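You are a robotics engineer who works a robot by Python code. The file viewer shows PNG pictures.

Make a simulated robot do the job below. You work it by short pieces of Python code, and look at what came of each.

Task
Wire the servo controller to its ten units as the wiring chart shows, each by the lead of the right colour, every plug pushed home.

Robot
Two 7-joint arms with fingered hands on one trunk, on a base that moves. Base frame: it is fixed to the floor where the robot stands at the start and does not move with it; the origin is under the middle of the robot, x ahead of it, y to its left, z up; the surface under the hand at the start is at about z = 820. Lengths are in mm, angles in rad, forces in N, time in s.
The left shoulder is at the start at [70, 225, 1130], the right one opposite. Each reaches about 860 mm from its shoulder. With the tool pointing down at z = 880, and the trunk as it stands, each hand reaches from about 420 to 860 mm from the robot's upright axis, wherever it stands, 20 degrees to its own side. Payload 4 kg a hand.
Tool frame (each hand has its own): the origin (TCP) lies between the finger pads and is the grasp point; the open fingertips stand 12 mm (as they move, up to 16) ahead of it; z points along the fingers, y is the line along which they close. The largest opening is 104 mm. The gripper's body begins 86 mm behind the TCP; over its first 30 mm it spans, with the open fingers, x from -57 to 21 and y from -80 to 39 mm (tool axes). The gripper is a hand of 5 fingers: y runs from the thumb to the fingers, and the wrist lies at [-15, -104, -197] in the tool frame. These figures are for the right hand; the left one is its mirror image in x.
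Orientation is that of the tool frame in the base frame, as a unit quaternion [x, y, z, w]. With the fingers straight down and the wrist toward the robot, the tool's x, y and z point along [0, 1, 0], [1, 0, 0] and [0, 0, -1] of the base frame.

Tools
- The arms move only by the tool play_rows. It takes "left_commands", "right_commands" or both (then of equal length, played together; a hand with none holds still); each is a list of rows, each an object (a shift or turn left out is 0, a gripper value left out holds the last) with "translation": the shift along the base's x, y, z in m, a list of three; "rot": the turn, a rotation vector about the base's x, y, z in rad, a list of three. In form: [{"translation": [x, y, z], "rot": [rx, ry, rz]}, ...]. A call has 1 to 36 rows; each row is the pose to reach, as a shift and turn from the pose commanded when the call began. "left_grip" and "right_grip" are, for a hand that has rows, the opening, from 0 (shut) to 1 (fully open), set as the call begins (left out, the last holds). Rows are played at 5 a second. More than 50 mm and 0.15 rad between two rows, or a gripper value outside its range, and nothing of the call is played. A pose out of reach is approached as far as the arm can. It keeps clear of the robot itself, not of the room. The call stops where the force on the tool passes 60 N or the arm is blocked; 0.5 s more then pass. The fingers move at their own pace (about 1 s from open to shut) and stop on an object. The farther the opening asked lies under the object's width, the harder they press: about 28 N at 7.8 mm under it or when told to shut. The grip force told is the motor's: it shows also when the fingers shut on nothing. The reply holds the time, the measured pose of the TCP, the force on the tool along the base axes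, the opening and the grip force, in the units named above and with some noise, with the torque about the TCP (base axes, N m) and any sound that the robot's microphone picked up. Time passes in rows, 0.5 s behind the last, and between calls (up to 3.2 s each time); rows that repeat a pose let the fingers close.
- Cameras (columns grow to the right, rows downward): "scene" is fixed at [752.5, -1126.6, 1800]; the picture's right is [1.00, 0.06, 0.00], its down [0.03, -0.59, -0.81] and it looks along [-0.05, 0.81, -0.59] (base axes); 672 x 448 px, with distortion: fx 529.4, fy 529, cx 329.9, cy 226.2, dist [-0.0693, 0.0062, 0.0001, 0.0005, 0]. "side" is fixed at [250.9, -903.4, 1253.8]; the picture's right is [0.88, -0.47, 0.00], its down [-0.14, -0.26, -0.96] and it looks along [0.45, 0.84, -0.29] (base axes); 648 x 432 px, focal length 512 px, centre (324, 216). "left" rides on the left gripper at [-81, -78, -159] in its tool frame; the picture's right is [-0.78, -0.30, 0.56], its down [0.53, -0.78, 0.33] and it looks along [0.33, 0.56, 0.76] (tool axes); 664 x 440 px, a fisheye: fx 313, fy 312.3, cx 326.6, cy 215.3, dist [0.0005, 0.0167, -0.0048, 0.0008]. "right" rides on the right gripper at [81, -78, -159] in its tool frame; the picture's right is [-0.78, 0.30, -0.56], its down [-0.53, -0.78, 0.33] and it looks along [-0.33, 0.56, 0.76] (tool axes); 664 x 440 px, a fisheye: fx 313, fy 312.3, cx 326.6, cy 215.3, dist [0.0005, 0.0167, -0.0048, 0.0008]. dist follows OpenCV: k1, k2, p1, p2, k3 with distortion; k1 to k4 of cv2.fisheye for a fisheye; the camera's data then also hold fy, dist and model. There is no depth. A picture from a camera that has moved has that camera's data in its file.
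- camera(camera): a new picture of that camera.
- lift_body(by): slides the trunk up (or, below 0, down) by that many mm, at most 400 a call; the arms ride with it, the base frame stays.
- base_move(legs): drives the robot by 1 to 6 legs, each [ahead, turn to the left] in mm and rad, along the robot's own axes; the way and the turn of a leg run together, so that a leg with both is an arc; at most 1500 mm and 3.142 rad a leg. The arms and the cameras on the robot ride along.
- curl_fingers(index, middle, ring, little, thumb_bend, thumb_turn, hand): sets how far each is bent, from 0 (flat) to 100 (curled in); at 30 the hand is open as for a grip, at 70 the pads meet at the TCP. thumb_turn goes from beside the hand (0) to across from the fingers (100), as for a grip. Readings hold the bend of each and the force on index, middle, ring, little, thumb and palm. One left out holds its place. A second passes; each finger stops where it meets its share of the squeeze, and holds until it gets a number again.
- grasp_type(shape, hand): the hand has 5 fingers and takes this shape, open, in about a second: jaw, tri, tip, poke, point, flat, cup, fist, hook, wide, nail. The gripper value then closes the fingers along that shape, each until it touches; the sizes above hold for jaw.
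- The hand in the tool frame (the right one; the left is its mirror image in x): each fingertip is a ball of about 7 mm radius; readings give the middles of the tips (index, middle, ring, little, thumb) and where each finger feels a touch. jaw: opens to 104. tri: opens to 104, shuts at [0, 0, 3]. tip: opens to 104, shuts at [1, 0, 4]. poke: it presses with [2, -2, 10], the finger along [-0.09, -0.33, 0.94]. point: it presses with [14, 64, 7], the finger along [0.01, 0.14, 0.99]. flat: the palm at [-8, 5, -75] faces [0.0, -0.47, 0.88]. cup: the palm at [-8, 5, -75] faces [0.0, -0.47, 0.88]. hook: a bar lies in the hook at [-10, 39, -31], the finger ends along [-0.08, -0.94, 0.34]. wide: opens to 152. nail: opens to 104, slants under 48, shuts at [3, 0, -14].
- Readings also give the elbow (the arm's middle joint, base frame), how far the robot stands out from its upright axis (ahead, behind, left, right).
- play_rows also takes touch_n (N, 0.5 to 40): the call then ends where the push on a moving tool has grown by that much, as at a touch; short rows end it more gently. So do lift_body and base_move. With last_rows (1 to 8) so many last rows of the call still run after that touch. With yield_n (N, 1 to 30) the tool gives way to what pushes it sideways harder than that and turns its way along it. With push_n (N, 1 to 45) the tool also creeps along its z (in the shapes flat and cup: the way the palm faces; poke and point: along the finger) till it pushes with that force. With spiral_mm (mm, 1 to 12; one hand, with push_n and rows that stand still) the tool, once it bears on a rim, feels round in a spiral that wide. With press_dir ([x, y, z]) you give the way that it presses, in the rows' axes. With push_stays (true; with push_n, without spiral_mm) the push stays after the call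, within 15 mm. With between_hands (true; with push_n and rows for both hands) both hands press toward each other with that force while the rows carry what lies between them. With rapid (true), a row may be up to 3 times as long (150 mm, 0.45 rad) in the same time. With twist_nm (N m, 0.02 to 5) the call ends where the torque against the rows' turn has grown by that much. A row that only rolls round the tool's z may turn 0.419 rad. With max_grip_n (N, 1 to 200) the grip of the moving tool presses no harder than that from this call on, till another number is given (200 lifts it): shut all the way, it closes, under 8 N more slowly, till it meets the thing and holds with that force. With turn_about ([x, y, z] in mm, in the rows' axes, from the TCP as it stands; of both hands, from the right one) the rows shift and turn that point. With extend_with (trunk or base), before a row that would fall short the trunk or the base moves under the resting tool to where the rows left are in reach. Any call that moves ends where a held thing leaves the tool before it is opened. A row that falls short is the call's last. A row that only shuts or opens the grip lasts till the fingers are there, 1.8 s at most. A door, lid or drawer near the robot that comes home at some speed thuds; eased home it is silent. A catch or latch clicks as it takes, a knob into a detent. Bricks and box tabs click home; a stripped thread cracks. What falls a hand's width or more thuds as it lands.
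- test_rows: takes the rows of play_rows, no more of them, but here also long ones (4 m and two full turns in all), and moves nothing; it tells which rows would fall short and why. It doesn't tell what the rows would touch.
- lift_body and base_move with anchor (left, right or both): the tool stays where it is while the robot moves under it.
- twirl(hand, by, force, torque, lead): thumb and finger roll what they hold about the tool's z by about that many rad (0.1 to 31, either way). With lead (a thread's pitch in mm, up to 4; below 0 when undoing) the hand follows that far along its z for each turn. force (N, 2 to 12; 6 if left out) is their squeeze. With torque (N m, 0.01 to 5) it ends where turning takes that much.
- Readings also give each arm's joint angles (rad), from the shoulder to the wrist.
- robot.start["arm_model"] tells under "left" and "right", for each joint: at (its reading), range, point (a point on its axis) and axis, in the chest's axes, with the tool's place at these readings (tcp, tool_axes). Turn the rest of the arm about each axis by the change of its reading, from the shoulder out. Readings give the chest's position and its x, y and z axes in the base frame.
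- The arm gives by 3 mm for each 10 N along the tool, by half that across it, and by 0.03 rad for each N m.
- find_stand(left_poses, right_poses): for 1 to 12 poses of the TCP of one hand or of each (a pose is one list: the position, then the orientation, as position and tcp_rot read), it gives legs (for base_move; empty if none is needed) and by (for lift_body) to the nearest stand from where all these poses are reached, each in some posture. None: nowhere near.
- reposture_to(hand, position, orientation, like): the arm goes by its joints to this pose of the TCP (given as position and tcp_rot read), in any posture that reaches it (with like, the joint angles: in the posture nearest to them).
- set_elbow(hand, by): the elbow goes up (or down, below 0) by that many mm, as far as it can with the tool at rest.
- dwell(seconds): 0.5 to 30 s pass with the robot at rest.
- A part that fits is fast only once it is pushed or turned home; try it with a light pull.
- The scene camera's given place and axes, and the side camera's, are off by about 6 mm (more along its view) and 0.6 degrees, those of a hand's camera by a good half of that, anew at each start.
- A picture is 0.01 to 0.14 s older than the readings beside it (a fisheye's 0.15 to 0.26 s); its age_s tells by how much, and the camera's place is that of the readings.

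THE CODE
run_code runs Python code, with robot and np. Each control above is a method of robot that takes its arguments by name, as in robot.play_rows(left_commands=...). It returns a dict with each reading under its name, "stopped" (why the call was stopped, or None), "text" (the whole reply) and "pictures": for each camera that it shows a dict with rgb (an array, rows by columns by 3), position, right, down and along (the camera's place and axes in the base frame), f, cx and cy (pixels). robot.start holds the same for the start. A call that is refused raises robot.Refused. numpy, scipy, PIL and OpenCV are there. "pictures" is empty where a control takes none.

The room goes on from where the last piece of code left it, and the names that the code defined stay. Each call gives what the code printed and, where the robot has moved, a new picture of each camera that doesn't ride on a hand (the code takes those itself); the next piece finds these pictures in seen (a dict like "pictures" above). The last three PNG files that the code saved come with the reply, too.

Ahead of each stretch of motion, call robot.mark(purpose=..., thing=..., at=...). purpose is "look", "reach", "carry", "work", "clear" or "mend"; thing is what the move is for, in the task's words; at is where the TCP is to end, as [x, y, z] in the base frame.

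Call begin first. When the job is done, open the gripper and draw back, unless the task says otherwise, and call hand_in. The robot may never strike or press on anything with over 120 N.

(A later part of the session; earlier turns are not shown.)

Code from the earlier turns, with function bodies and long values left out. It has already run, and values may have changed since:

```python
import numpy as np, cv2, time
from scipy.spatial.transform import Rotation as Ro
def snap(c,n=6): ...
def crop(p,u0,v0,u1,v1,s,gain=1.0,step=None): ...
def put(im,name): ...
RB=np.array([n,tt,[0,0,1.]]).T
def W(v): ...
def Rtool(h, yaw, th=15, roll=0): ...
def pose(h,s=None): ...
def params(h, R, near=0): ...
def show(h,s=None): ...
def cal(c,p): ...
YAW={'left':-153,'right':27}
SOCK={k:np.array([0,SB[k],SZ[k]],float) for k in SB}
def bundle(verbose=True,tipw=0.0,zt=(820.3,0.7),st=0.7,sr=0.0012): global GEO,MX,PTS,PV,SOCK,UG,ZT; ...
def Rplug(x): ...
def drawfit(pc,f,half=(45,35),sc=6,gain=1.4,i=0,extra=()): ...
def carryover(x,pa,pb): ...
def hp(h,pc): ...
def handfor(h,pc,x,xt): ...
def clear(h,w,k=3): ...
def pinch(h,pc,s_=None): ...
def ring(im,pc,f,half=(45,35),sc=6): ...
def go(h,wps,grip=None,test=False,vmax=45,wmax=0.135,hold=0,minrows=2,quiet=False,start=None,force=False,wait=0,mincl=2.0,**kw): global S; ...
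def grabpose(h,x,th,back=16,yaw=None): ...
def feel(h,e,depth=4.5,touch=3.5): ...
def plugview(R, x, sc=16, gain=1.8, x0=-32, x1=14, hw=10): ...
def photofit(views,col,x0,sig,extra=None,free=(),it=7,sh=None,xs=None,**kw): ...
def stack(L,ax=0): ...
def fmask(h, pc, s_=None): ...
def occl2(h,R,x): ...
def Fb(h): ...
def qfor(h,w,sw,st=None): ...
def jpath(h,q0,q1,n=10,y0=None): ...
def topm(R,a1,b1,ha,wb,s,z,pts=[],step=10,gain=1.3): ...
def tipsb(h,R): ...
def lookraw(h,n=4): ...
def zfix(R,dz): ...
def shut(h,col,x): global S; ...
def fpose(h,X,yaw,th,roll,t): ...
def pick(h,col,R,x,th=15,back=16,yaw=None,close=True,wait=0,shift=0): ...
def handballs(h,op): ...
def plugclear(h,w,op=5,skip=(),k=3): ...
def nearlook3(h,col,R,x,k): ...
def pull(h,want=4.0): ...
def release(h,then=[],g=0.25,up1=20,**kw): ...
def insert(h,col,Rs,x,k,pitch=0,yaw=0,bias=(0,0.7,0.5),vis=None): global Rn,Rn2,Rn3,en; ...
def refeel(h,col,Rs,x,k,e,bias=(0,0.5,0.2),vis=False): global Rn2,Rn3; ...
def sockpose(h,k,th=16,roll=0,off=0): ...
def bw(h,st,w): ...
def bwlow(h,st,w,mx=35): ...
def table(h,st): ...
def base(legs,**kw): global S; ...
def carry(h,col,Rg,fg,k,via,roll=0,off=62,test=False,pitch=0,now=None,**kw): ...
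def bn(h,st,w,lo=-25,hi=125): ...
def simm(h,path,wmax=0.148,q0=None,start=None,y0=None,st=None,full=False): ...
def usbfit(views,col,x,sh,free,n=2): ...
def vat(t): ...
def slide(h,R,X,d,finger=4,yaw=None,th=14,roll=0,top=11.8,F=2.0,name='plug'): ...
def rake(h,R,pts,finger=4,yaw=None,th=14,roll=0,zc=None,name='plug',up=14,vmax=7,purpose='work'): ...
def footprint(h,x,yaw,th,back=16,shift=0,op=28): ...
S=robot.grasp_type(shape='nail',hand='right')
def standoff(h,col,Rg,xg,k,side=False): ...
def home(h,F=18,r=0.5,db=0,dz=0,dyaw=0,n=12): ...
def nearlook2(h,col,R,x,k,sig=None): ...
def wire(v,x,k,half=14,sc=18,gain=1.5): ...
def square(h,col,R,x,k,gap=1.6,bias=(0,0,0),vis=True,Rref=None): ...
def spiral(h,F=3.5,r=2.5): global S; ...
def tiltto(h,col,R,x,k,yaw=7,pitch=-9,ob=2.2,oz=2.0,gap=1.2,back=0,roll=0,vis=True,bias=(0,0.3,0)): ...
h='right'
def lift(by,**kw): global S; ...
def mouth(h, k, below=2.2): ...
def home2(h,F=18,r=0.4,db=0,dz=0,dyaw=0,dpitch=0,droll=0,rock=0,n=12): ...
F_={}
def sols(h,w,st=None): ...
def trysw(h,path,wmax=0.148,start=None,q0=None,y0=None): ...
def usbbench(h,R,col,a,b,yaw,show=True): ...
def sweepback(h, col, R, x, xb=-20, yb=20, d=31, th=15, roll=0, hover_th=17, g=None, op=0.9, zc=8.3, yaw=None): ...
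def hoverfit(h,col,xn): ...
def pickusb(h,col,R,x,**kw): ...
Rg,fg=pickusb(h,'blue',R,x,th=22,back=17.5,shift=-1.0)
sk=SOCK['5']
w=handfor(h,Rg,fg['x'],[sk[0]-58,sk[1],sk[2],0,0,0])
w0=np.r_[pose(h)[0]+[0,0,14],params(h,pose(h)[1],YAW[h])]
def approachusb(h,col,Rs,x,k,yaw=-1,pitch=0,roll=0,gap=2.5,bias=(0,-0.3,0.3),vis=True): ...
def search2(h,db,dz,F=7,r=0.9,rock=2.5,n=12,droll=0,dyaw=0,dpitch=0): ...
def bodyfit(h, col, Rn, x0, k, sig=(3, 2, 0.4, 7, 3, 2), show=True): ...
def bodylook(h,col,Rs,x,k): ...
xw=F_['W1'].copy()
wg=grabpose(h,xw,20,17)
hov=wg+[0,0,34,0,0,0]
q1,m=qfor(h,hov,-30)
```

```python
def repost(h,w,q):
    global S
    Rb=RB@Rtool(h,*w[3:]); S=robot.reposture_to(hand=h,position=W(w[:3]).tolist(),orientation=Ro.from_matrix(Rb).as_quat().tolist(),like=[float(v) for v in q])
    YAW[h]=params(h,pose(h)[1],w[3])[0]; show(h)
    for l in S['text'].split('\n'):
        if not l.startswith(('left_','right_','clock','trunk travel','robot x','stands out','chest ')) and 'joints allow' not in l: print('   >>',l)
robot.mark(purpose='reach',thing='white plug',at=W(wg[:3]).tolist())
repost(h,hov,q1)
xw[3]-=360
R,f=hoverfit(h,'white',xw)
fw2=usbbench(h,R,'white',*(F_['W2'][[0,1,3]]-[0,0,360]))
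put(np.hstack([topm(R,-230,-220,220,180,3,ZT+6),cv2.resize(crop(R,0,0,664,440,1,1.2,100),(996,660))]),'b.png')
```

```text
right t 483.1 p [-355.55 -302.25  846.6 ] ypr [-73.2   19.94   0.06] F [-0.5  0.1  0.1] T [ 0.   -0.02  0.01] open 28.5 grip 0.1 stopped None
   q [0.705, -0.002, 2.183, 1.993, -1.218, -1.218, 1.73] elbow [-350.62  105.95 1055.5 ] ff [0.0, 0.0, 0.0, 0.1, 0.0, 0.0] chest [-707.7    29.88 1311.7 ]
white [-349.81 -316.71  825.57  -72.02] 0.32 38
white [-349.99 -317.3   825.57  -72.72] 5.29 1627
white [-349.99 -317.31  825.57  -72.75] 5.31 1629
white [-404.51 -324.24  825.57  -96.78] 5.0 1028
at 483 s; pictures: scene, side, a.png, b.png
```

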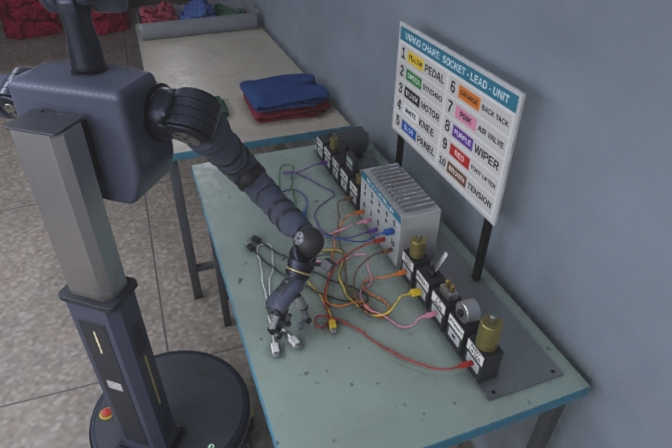

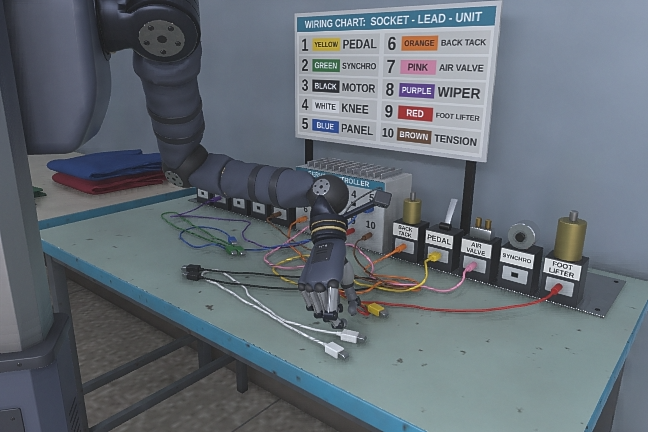

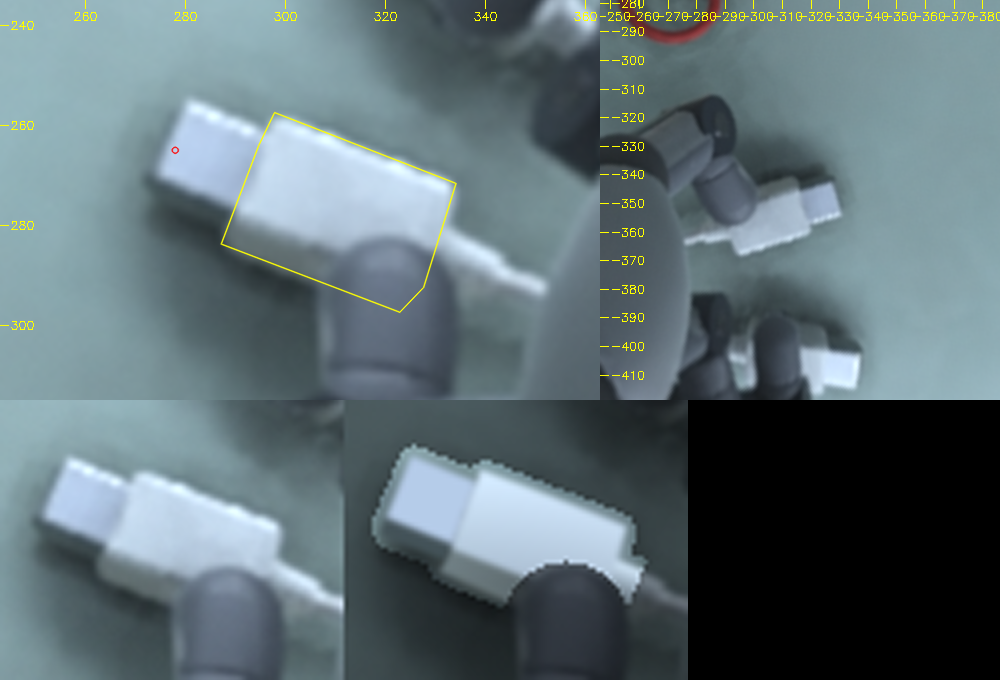

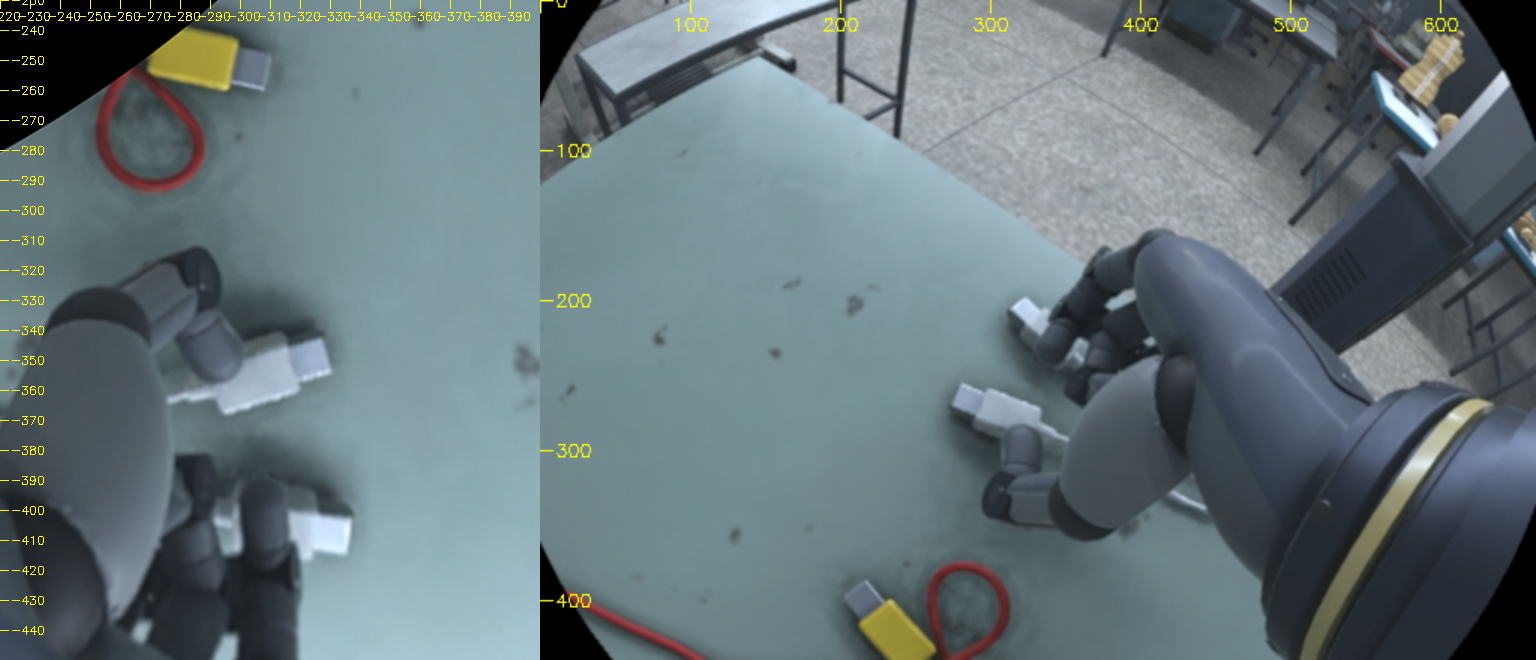

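```python
x=f['x']
Rg,fg=pickusb(h,'white',R,x,th=22,back=18,shift=3.3)
sk=SOCK['4']
w=handfor(h,Rg,fg['x'],[sk[0]-58,sk[1],sk[2],0,0,0]); print(w,clear(h,w+[57,0,0,0,0,0]),plugclear(h,w+[57,0,0,0,0,0],10),plugclear(h,w+[57,0,0,0,0,0],24),YAW)
w0=np.r_[pose(h)[0]+[0,0,14],params(h,pose(h)[1],YAW[h])]
for via in ([[-310,-290,910,-55,22,5],[-200,-200,965,-20,22,15],[-125,-85,940,-3,22,8]],
            [[-300,-300,910,-50,20,8],[-190,-220,965,-10,20,18],[-120,-90,940,0,22,10]]):
    o,Pm=trysw(h,[w0]+via+[w],wmax=0.145)
sols(h,w)
```

```text
grab [-352.55 -302.01  814.1   -72.72   22.      0.  ] [(232.4, 'wrist', 'ctrl'), (234.5, 'wrist', 'BACKtop')]
   >> stopped in row 8 (right hand): the force on the tool changed by as much as was asked; the commanded pose now lies on the row's line, as far along as the tool got
   at [-351.46 -298.99  821.6 ] tips [2.7, 21.1, -13.9] [2.1, -23.2, -15.0] None
Traceback (most recent call last):
  File "code237", line 2, in <module>
    Rg,fg=pickusb(h,'white',R,x,th=22,back=18,shift=3.3)
          ~~~~~~~^^^^^^^^^^^^^^^^^^^^^^^^^^^^^^^^^^^^^^^
  File "code222", line 3, in pickusb
    Rg,fg=pick(h,col,R,x,**kw)
          ~~~~^^^^^^^^^^^^^^^^
  File "code134", line 6, in pick
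    if abs(pose(h)[0][2]-w[2])>4 or not S['stopped']: raise RuntimeError('touch at an unexpected height')
                                                      ^^^^^^^^^^^^^^^^^^^^^^^^^^^^^^^^^^^^^^^^^^^^^^^^^^^
RuntimeError: touch at an unexpected height
at 485 s; pictures: scene, side
```

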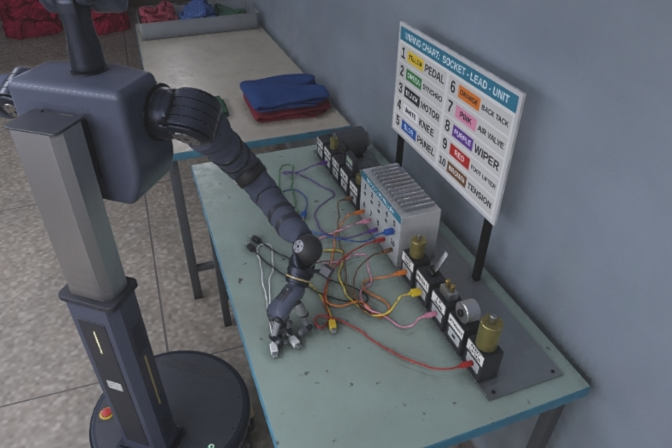

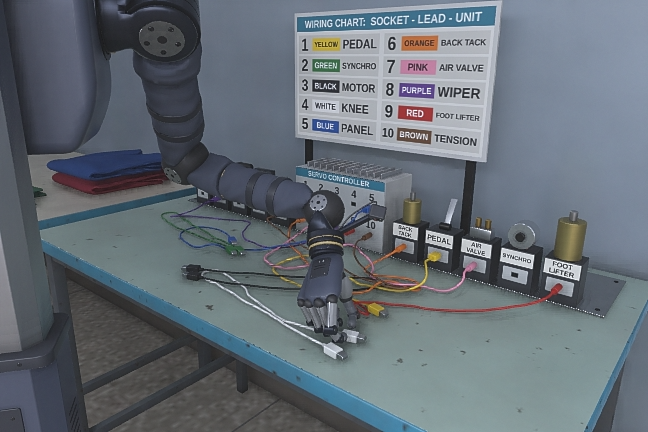

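```python
show(h); print([l for l in S['text'].split('\n') if l.startswith('right')])
R=zfix(lookraw(h),-2.3); f=usbbench(h,R,'white',*x[[0,1,3]])
print('tips',[ (hp(h,R)[0]+hp(h,R)[1]@np.array(t)).round(1) for t in S[h+'_fingertips']])
put(np.hstack([crop(R,250,150,420,330,5,1.3),drawfit(R,f,(60,60),7.5,gain=1.3)]),'a.png')
sd_=cal('side',snap('side',8)); put(crop(sd_,285,290,385,370,9,1.5),'b.png')
```

```text
right t 485.3 p [-351.46 -298.99  821.6 ] ypr [-72.34  22.03   0.1 ] F [-0.01 -0.54  0.3 ] T [-0.01  0.    0.  ] open 27.9 grip 0.1 stopped stopped in row 8 (right hand): the force on the tool changed by as much as was asked; the commanded pose now lies on the row's line, as far along as the tool got
   q [0.73, 0.0, 2.246, 1.918, -1.243, -1.089, 1.81] elbow [-344.77  113.35 1057.6 ] ff [0.0, 0.1, 0.1, 0.0, 0.0, 0.0] chest [-707.75   30.01 1312.  ]
['right_position: [632.0, -266.4, 821.6]', 'right_tcp_rot: [0.892, -0.41, 0.174, 0.079]', 'right_wrist_force: [0.2, -0.5, 0.3]', 'right_ft_torque: [-0.01, 0.0, 0.0]', 'right_opening: 27.9', 'right_grip_force: 0.1', 'right_shape: nail', 'right_bend: [71.0, 93.0, 95.0, 96.0, 50.0, 100.0]', 'right_finger forces: [0.0, 0.1, 0.1, 0.0, 0.0, 0.0]', 'right_fingertips: [[2.7, 21.1, -13.9], [-8.6, -4.3, -46.5], [-25.0, -6.9, -56.2], [-36.1, -8.7, -61.7], [2.1, -23.2, -15.0]]', 'right_joint angles: [0.73, 0.0, 2.246, 1.918, -1.243, -1.089, 1.81]', 'right_elbow: [477.1, 115.8, 1057.6]', "right joints allow a turn about the tool's z of: [1.92, -0.524]"]
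white [-349.73 -314.91  825.57  -73.48] 4.88 2466
tips [array([-372. , -303.5,  834.5]), array([-354.6, -274.2,  860.5]), array([-357.8, -255.4,  863.4]), array([-359.8, -243.1,  864.3]), array([-330.1, -289.3,  835.4])]
at 485 s; pictures: a.png, b.png
```

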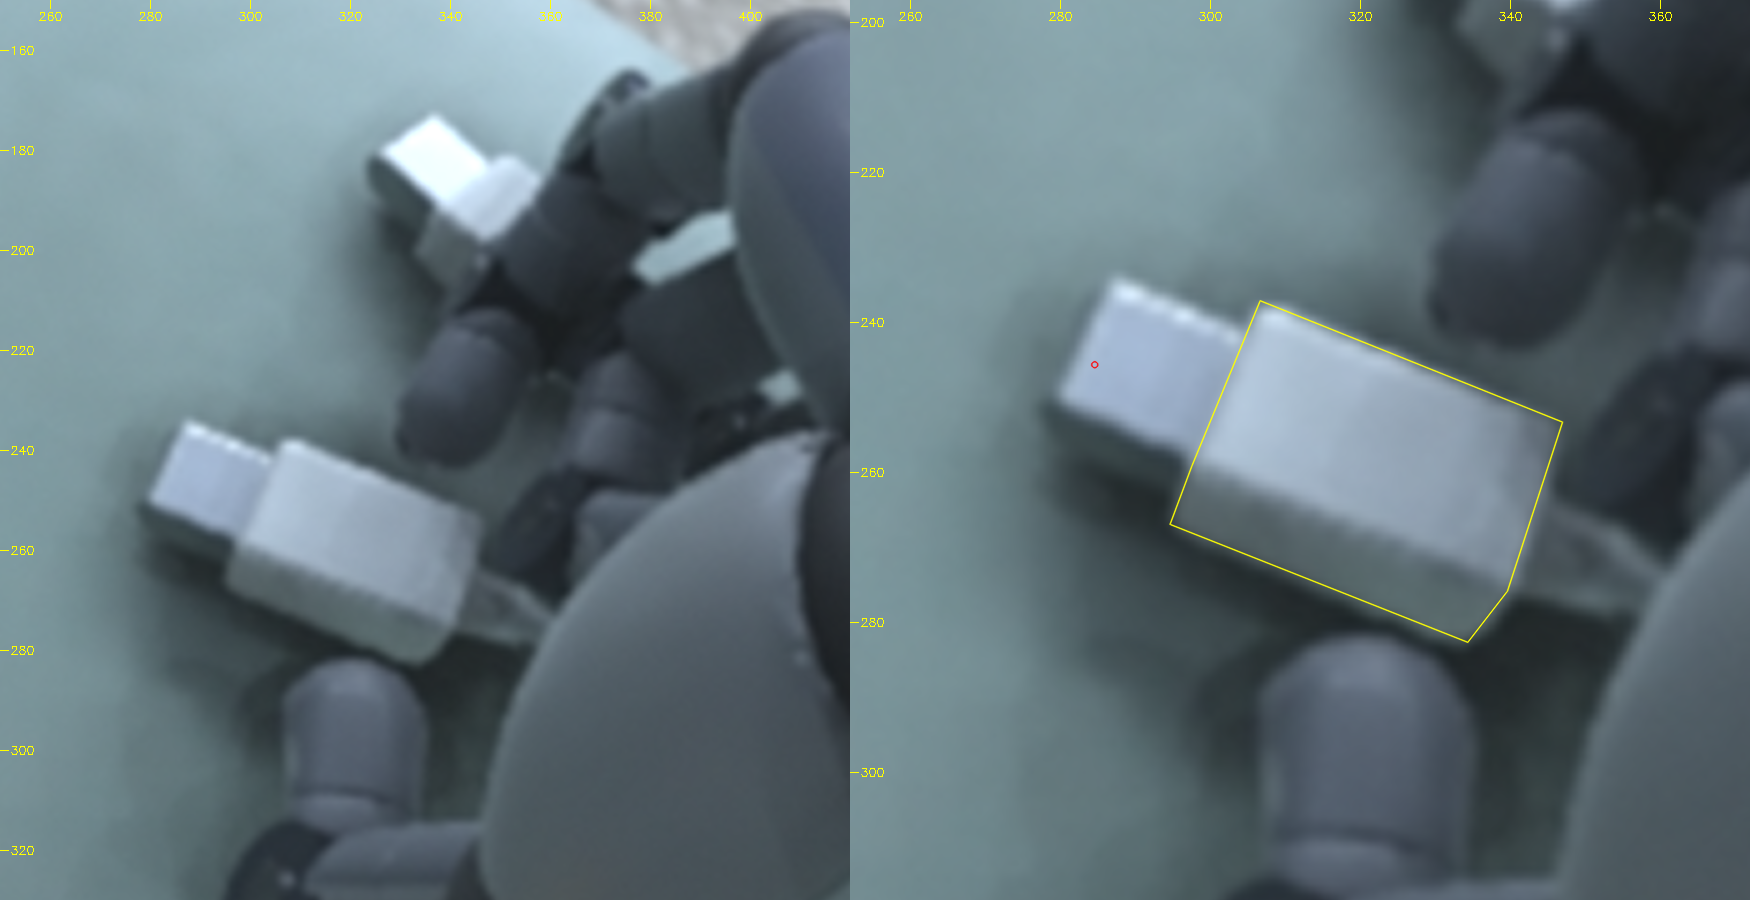

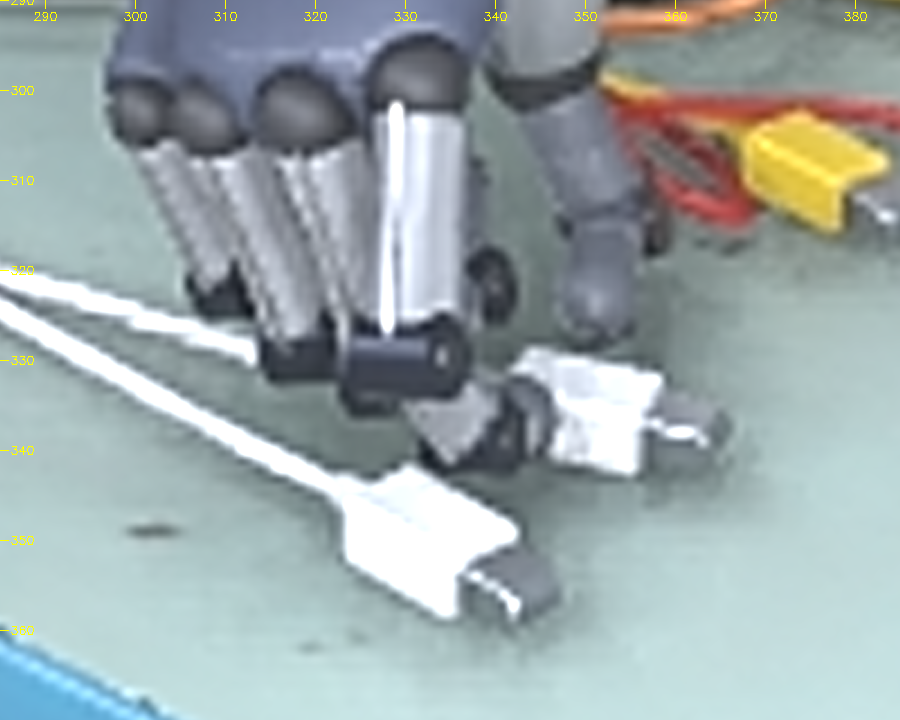

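```python
x=f['x'].copy(); p,Rt=pose(h); e=params(h,Rt,YAW[h]); d=Rplug(x)@[0,3.2,0]
go(h,[np.r_[p+d*.8+[0,0,0.5],e],np.r_[p+d+[0,0,-3],e],np.r_[p+d+[0,0,-13],e]],grip=0.22,vmax=3.5,touch_n=3,wait=1)
print(S[h+'_fingertips'][0],S[h+'_fingertips'][4],S.get(h+'_touch'))
if abs(pose(h)[0][2]-813.8)<2 and S['stopped']:
    xx=x.copy(); xx[:3]+=Rplug(x)@[0,7,0]
    Rg,fg=shut(h,'white',xx)
    fg=photofit([(Rg,fmask(h,Rg))],'white',fg['x'],[3,3,.01,10,.01,.01],xmin=-32)
    print('photo',fg['x'],round(fg['rms'],2),'pinch in plug',Rplug(fg['x']).T@(pinch(h,Rg)-fg['x'][:3]))
    put(stack([ring(drawfit(Rg,fg,(50,40),6,gain=1.2),Rg,fg,(50,40),6),fg['V'][0].pic(4,1.2)]),'a.png')
```

```text
right t 487.5 p [-351.33 -300.24  813.3 ] ypr [-72.44  22.02   0.12] F [-0.55 -0.53  1.2 ] T [-0.01 -0.01  0.01] open 23.2 grip 0.1 stopped stopped in row 7 (right hand): the force on the tool changed by as much as was asked; the commanded pose now lies on the row's line, as far along as the tool got
   q [0.721, 0.0, 2.25, 1.892, -1.246, -1.08, 1.833] elbow [-349.53  107.77 1057.4 ] ff [0.0, 0.0, 0.1, 0.0, 1.3, 0.1] chest [-707.9    30.18 1312.  ]
   >> stopped in row 7 (right hand): the force on the tool changed by as much as was asked; the commanded pose now lies on the row's line, as far along as the tool got
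[3.4, 19.5, -13.8] [1.5, -18.6, -15.8] [None, None, None, None, [-2.1, -22.0, -7.3]]
right t 490.3 p [-351.62 -299.9   813.  ] ypr [-72.51  22.09   0.03] F [0.04 0.09 2.5 ] T [ 0.    0.01 -0.03] open 11.8 grip 26.9 stopped None
   q [0.721, 0.0, 2.25, 1.89, -1.248, -1.08, 1.834] elbow [-349.53  107.77 1057.4 ] ff [24.5, 0.0, 0.1, 0.0, 24.7, 0.0] chest [-707.91   30.4  1312.  ]
   tips [4.0, 12.8, -13.0] [3.0, -15.0, -14.8] [[-0.7, 8.5, -9.3], None, None, None, [1.0, -9.7, -10.3]]
held [-347.4  -312.9   825.57  -71.92   -0.      0.  ] 0.46 14 dz -1.2 pinch in plug [-14.73   1.02   2.  ]
photo [-346.72 -315.61  825.57  -71.09   -0.      0.  ] 5.76 pinch in plug [-17.5    1.47   2.  ]
at 490 s; pictures: scene, side, a.png
```

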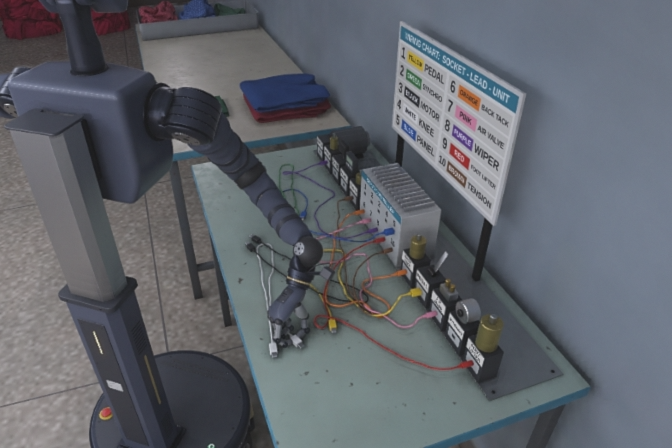

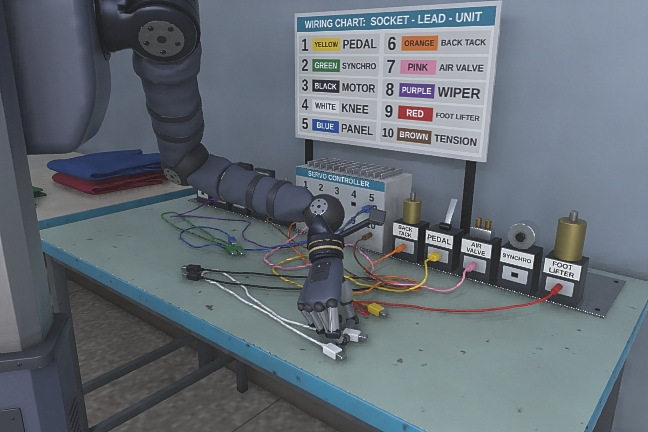

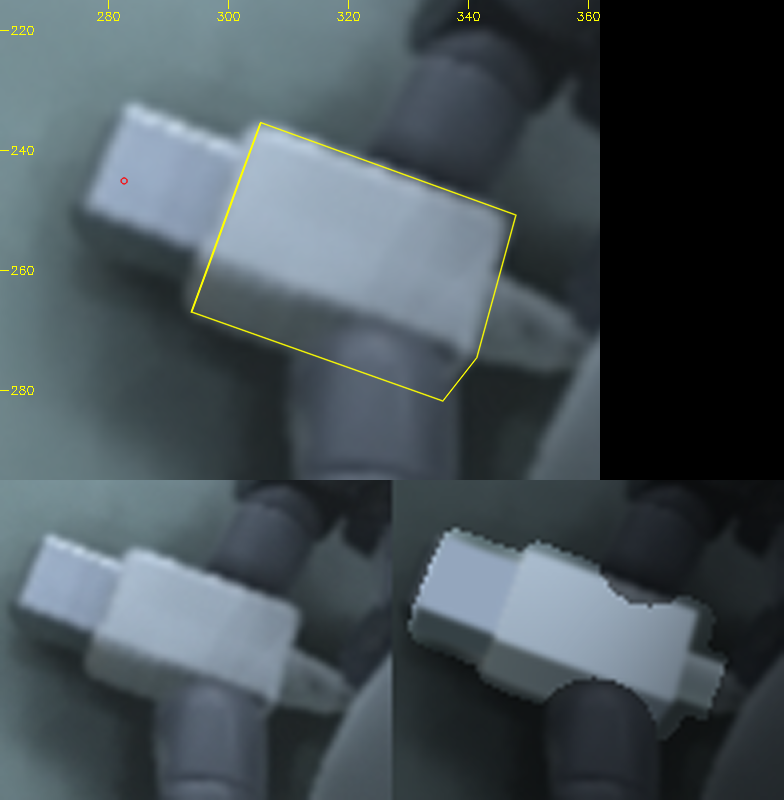

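```python
for _ in range(2): fg=photofit([(Rg,fmask(h,Rg))],'white',fg['x'],[3,3,.01,10,.01,.01],xmin=-32)
print('photo',fg['x'],round(fg['rms'],2),'pinch in plug',Rplug(fg['x']).T@(pinch(h,Rg)-fg['x'][:3]))
put(stack([ring(drawfit(Rg,fg,(50,40),6,gain=1.2),Rg,fg,(50,40),6),fg['V'][0].pic(4,1.2)]),'a.png')
sk=SOCK['4']
w=handfor(h,Rg,fg['x'],[sk[0]-58,sk[1],sk[2],0,0,0]); print(w,clear(h,w+[57,0,0,0,0,0]),plugclear(h,w+[57,0,0,0,0,0],10),plugclear(h,w+[57,0,0,0,0,0],24),YAW)
w0=np.r_[pose(h)[0]+[0,0,14],params(h,pose(h)[1],YAW[h])]
for via in ([[-310,-290,910,-55,22,5],[-200,-200,965,-20,22,15],[-125,-85,940,-3,22,8]],
            [[-300,-300,910,-50,20,8],[-190,-220,965,-10,20,18],[-120,-90,940,0,22,10]]):
    o,Pm=trysw(h,[w0]+via+[w],wmax=0.145)
sols(h,w)
```

```text
photo [-346.49 -316.47  825.57  -70.91   -0.      0.  ] 5.46 pinch in plug [-18.38   1.59   2.  ]
[-79.6  -53.5  916.43  -1.67  21.96  -0.07] [(10.5, 'thIP', 'ctrl'), (12.7, 'tipT', 'ctrl'), (18.9, 'idxPIP', 'ctrl')] [(5.1, 'iDIP', '5'), (11.0, 'iPIP', '5'), (22.1, 'mid', '5')] [(-1.8, 'iDIP', '5'), (9.8, 'iPIP', '5'), (15.9, 'iT', '5')] {'left': np.float64(81.36347999443228), 'right': np.float64(-72.4447670926819)}
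14 [1.89 0.   0.33 0.13 1.51 0.66 1.21] err 15 end [ 0.89 -0.4   1.56  1.91 -1.35 -0.93  1.3 ] clr (67.5, 'thIP', 'ctrl') dq 0.19 every row is in reach
16 [1.85 0.   0.33 0.17 1.53 0.48 1.21] err 5 end [ 0.84 -0.4   1.51  1.91 -1.33 -0.97  1.31] clr (67.5, 'thIP', 'ctrl') dq 0.2 every row is in reach
  sw -120 [ 1.57 -0.14  2.33  1.91 -1.99 -0.18  1.44] 0.24 1299
  sw -100 [ 1.34 -0.3   2.06  1.91 -1.6  -0.47  1.24] 0.1 1231
  sw -40 [ 0.49 -0.31  1.11  1.91 -1.14 -1.32  1.45] 0.09 1034
  sw -20 [ 0.25 -0.16  0.84  1.91 -0.97 -1.58  1.59] 0.24 997
  sw 0 [ 0.07  0.05  0.62  1.91 -0.75 -1.8   1.78] 0.21 985
  sw 120 [ 1.58  1.38 -2.34  1.91  0.98 -1.56 -2.87] 0.13 1299
at 490 s; pictures: scene, side, a.png
```

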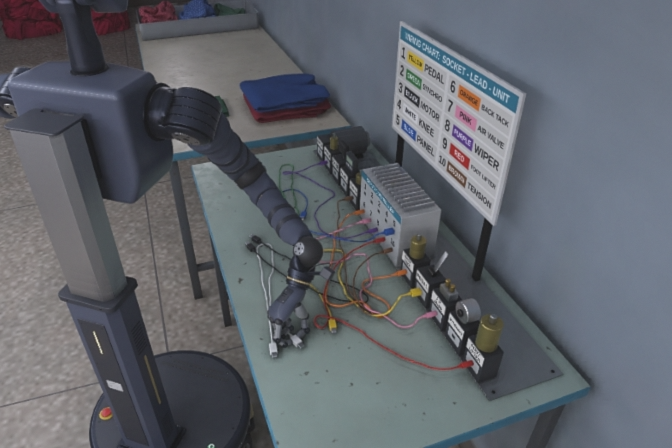

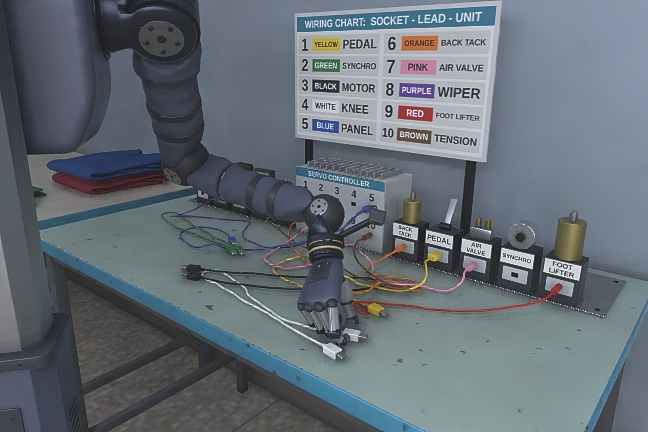

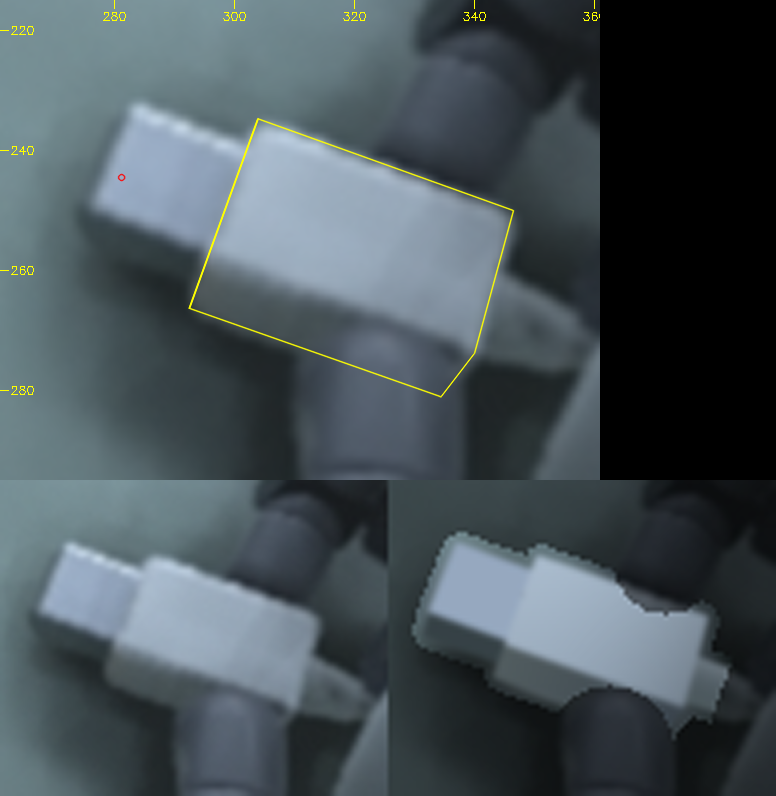

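```python
via=[[-300,-300,915,-50,20,8],[-190,-220,975,-10,20,18],[-125,-90,950,0,22,10]]
Rs,fs=carry(h,'white',Rg,fg,'4',via,roll=0,off=58,wmax=0.14)
im,ang=plugview(Rs,fs['x'],hw=13,x1=17,gain=1.3); put(im,'a.png'); print(ang)
```

```text
17 every row is in reach [-79.6  -53.5  916.43  -1.67  21.96  -0.07] home [(10.5, 'thIP', 'ctrl'), (12.7, 'tipT', 'ctrl'), (18.9, 'idxPIP', 'ctrl')]
right t 494.3 p [-80.78 -54.82 915.  ] ypr [-1.78 22.35  0.28] F [0.56 0.3  0.  ] T [ 0.01  0.03 -0.01] open 11.0 grip 12.3 stopped None
   q [1.48, -0.213, 2.222, 1.923, -1.709, -0.297, 1.243] elbow [-336.16  246.79 1269.2 ] ff [10.5, 0.0, 0.0, 0.1, 10.4, 0.1] chest [-707.74   30.55 1310.  ]
swivel -110
refine n 108 ['2', '3', '4', 'BACK', 'PEDAL', 'ctrl'] [ 1.76  2.43 -2.12] [-0.06 -0.09 -0.16] sd [0.26 0.28 0.34] med 0.19 bias [ 0.38 -0.08]
rigid [-62.85 -54.71 927.29  -0.26   0.46   0.13] 
edge  [-62.99 -53.4  926.92  15.02  -4.54  -1.92] 
photo [-63.04 -54.38 927.07   4.12  -1.63  -3.5 ] sd [0.08 0.11 0.19 0.34 0.41 0.67] 3.94 2236 pinch in plug [-18.1    3.08   2.  ] was [-18.38   1.59   2.  ] sock [ -5.13 -53.92 928.63]
   tips [4.1, 11.7, -13.5] [3.0, -15.0, -14.8] [[1.5, 7.7, -9.5], None, None, None, [2.3, -8.3, -12.0]]
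0.11597014068630637
at 494 s; pictures: scene, side, b.png, a.png
```

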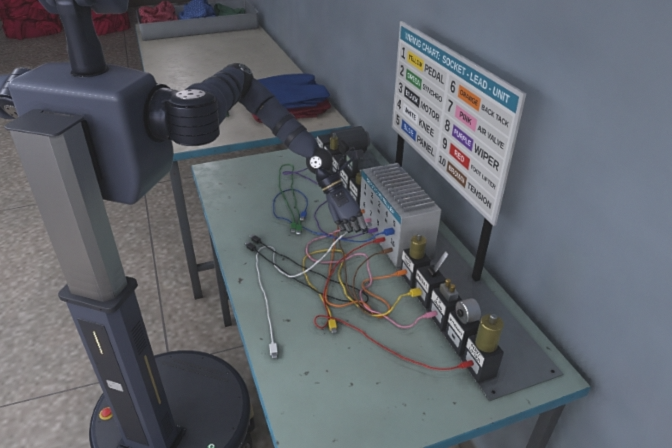

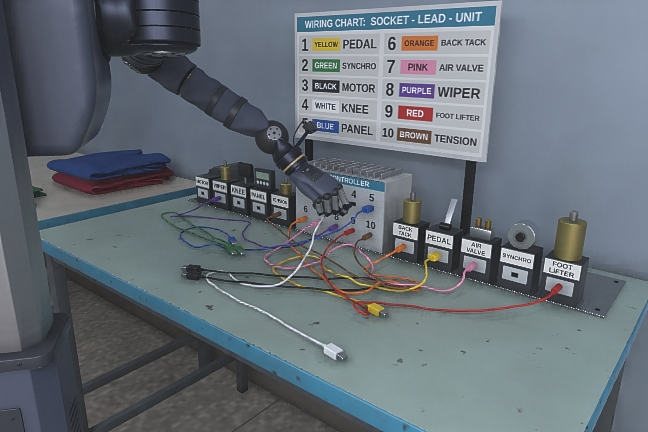

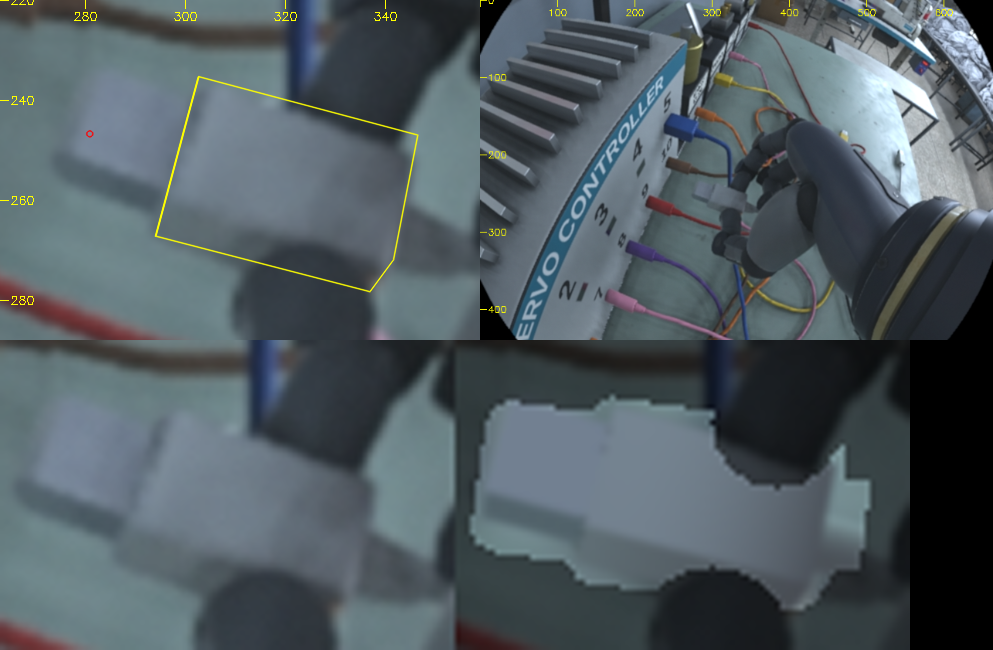

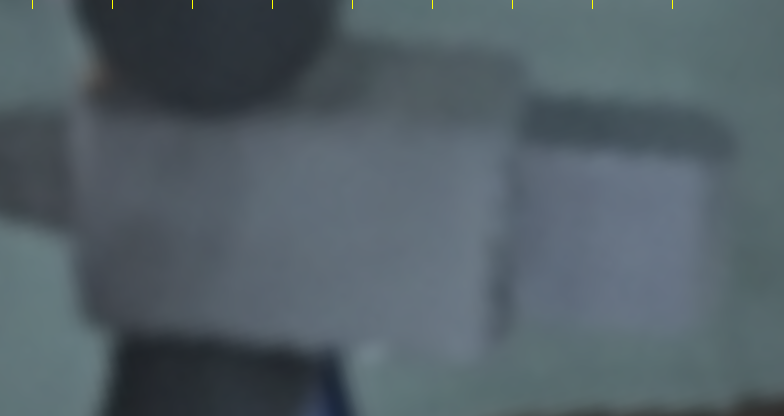

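```python
def refit(h,col,Rv,Rg,xg,sig=(3,3,3,8,5,4),pri=(3,.4,.2)):
    x0=carryover(xg,Rg,Rv); off=Rplug(xg).T@(pinch(h,Rg,Rg['S'])-xg[:3]); pp=pinch(h,Rv,Rv['S']); x=x0
    for _ in range(3):
        f=photofit([(Rv,occl2(h,Rv,x))],col,x0,sig,xs=x,xmin=-32,it=7,extra=lambda y:(Rplug(y).T@(pp-y[:3])-off)/pri); x=f['x']
    print('rigid',x0,'\nphoto',x,'sd',f['sd'],round(f['rms'],2),'pinch in plug',Rplug(x).T@(pp-x[:3]),'was',off)
    put(stack([drawfit(Rv,f,(48,34),5,gain=1.8),f['V'][0].pic(5,1.8)]),'b.png'); put(plugview(Rv,x,hw=13,x1=17,gain=2.0)[0],'a.png'); return f
fs=refit(h,'white',Rs,Rg,fg['x'])
```

```text
rigid [-62.85 -54.71 927.29  -0.26   0.46   0.13] 
photo [-62.39 -53.57 928.49   1.98   3.85   0.36] sd [0.05 0.06 0.1  0.22 0.34 0.48] 3.38 pinch in plug [-18.73   1.75   2.16] was [-18.38   1.59   2.  ]
at 494 s; pictures: b.png, a.png
```

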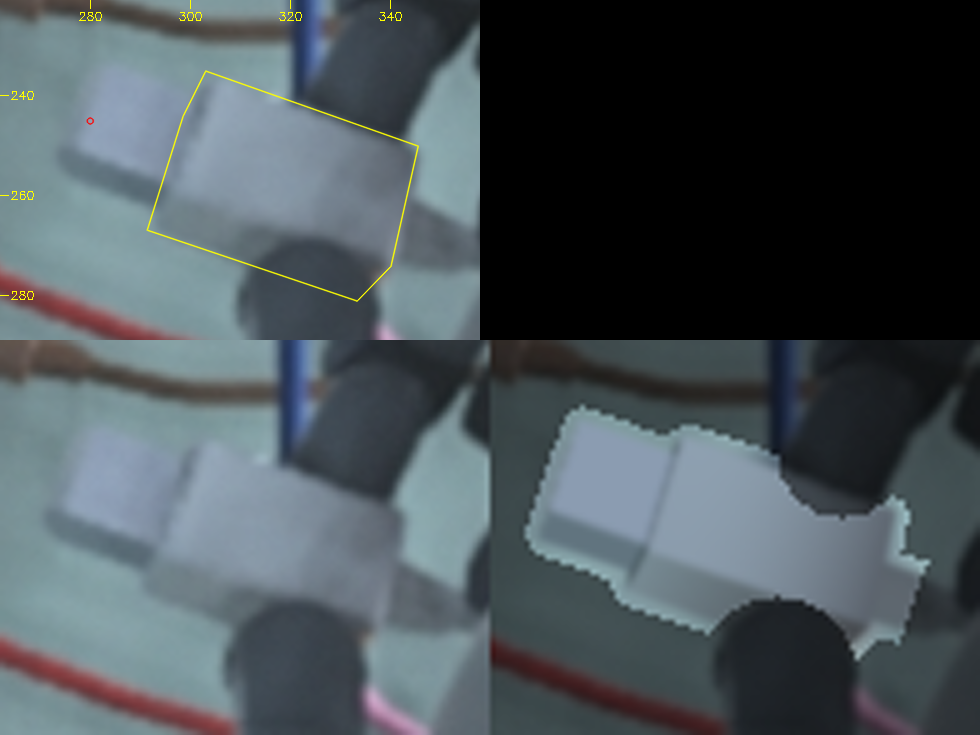

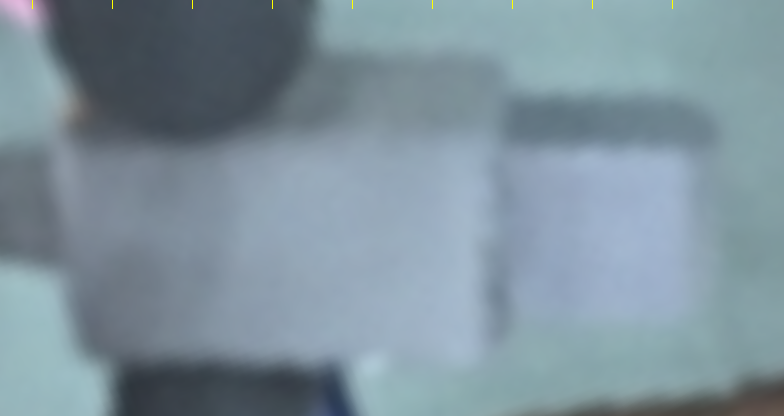

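```python
Rn,fn,en=approachusb(h,'white',Rs,fs['x'],'4',yaw=-1,pitch=0.3,gap=3.3,bias=(0,-0.3,0.2))
OFFP=Rplug(fs['x']).T@(pinch(h,Rs,Rs['S'])-fs['x'][:3])
```

```text
to [-38.07 -53.81 916.3   -4.91  18.91  -0.53] home clearance [(7.5, 'thIP', 'ctrl'), (11.0, 'tipT', 'ctrl')] [(5.2, 'iDIP', '5'), (11.8, 'iPIP', '5')]
{}
right t 495.9 p [-38.63 -52.5  917.6 ] ypr [-4.53 18.81 -0.5 ] F [ 0.23  1.31 -0.1 ] T [-0.01 -0.02 -0.02] open 11.0 grip 12.4 stopped None
   q [1.47, -0.115, 2.15, 1.726, -2.107, -0.456, 1.58] elbow [-307.33  228.47 1263.8 ] ff [10.3, 0.0, 0.0, 0.0, 10.4, 0.0] chest [-707.86   31.03 1310.2 ]
near [ 1.6  -0.28 -2.18] [-0.03 -0.08 -0.1 ] sd [0.21 0.11 0.12] {'c0l': 0.18, 'c0r': -0.55, 'c1l': 0.15, 'c1r': -0.29, 'c2l': 0.2, 'c2r': -0.16, 'c3l': 0.2, 'c3r': -0.22, 'c4l': 0.11, 'c4r': -0.14, 'c5l': 0.08, 'c5r': -0.07, 'c6l': 0.05, 'c6r': -0.03, 'c7l': 0.07, 'c7r': -0.03, 'c8l': -0.01, 'c8r': -0.03, 'ctf': 0.02} table 3 0.56
rigid [-18.78 -53.38 928.6   -0.72   0.43  -0.19] [-1.65  0.38  0.07] 
fit   [-18.83 -53.38 928.52  -1.     0.48   3.74] 3.59 2325 tip-socket [-1.7   0.33 -0.01]
at 496 s; pictures: scene, side, b.png
```

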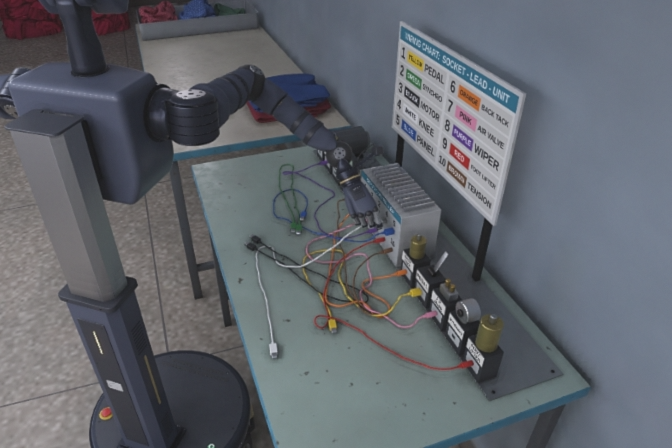

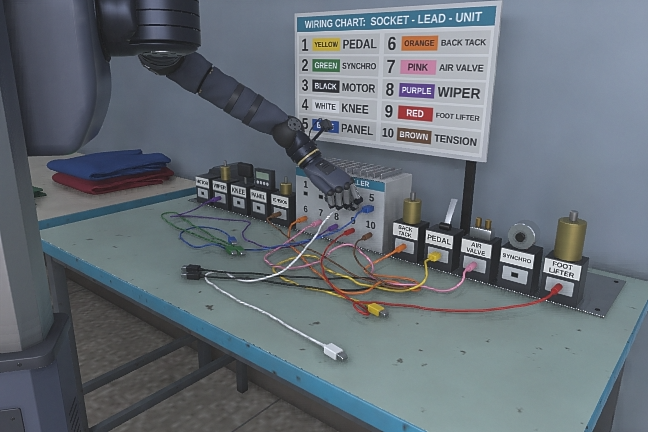

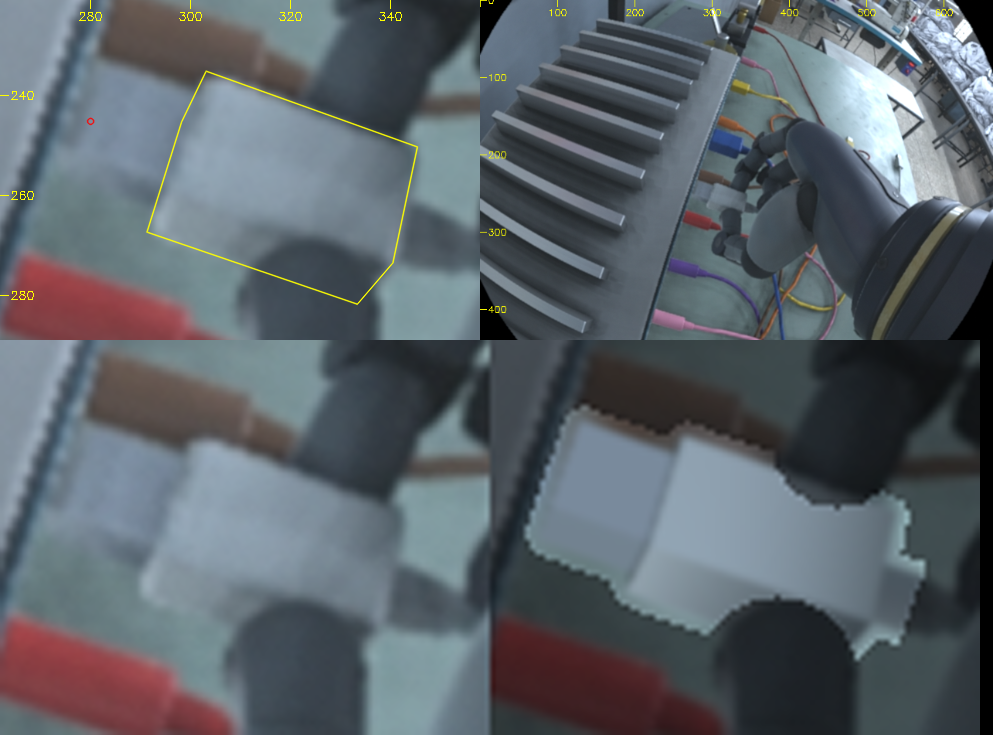

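```python
robot.mark(purpose='work',thing='white plug into socket 4',at=W(pose(h)[0]+[13,0,0]).tolist())
F0=Fb(h); feel(h,en-[0,-0.35,0.1],depth=4.5,touch=3.5); dF=Fb(h)-F0; print('dF',dF)
Rn2,f2,e2=bodylook(h,'white',Rs,fs['x'],'4'); mouth(h,'4')
```

```text
right t 498.3 p [-33.73 -51.97 917.2 ] ypr [-4.79 18.78 -0.68] F [ 0.99  1.32 -0.4 ] T [-0.03 -0.04  0.07] open 10.2 grip 26.9 stopped stopped in row 10 (right hand): the force on the tool changed by as much as was asked; the commanded pose now lies on the row's line, as far along as the tool got
   q [1.548, -0.035, 2.258, 1.695, -2.391, -0.38, 1.789] elbow [-283.08  218.29 1294.6 ] ff [22.2, 0.0, 0.1, 0.0, 23.6, 0.1] chest [-707.85   30.81 1315.8 ]
   tips [3.6, 12.2, -12.3] [3.0, -15.0, -14.8] [[1.7, 7.5, -9.5], None, None, None, [0.9, -8.6, -10.7]]
   >> stopped in row 10 (right hand): the force on the tool changed by as much as was asked; the commanded pose now lies on the row's line, as far along as the tool got
dF [ 1.12  1.37 -0.15]
rigid tip-socket [3.27 0.66 0.2 ]
body [-14.98 -53.83 928.66  -3.14   3.03   2.52] sd [0.08 0.15 0.26 0.42 0.65 0.55] 3.04 tip-socket [ 2.12 -0.57  0.66] pinch in plug [-17.63   1.83   2.48]
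   F [ 0.99  1.32 -0.4 ] mouth moment [-13. -65.  34.] (+b: socket wants nose down; +z: wants nose left)
at 498 s; pictures: scene, side, b.png
```

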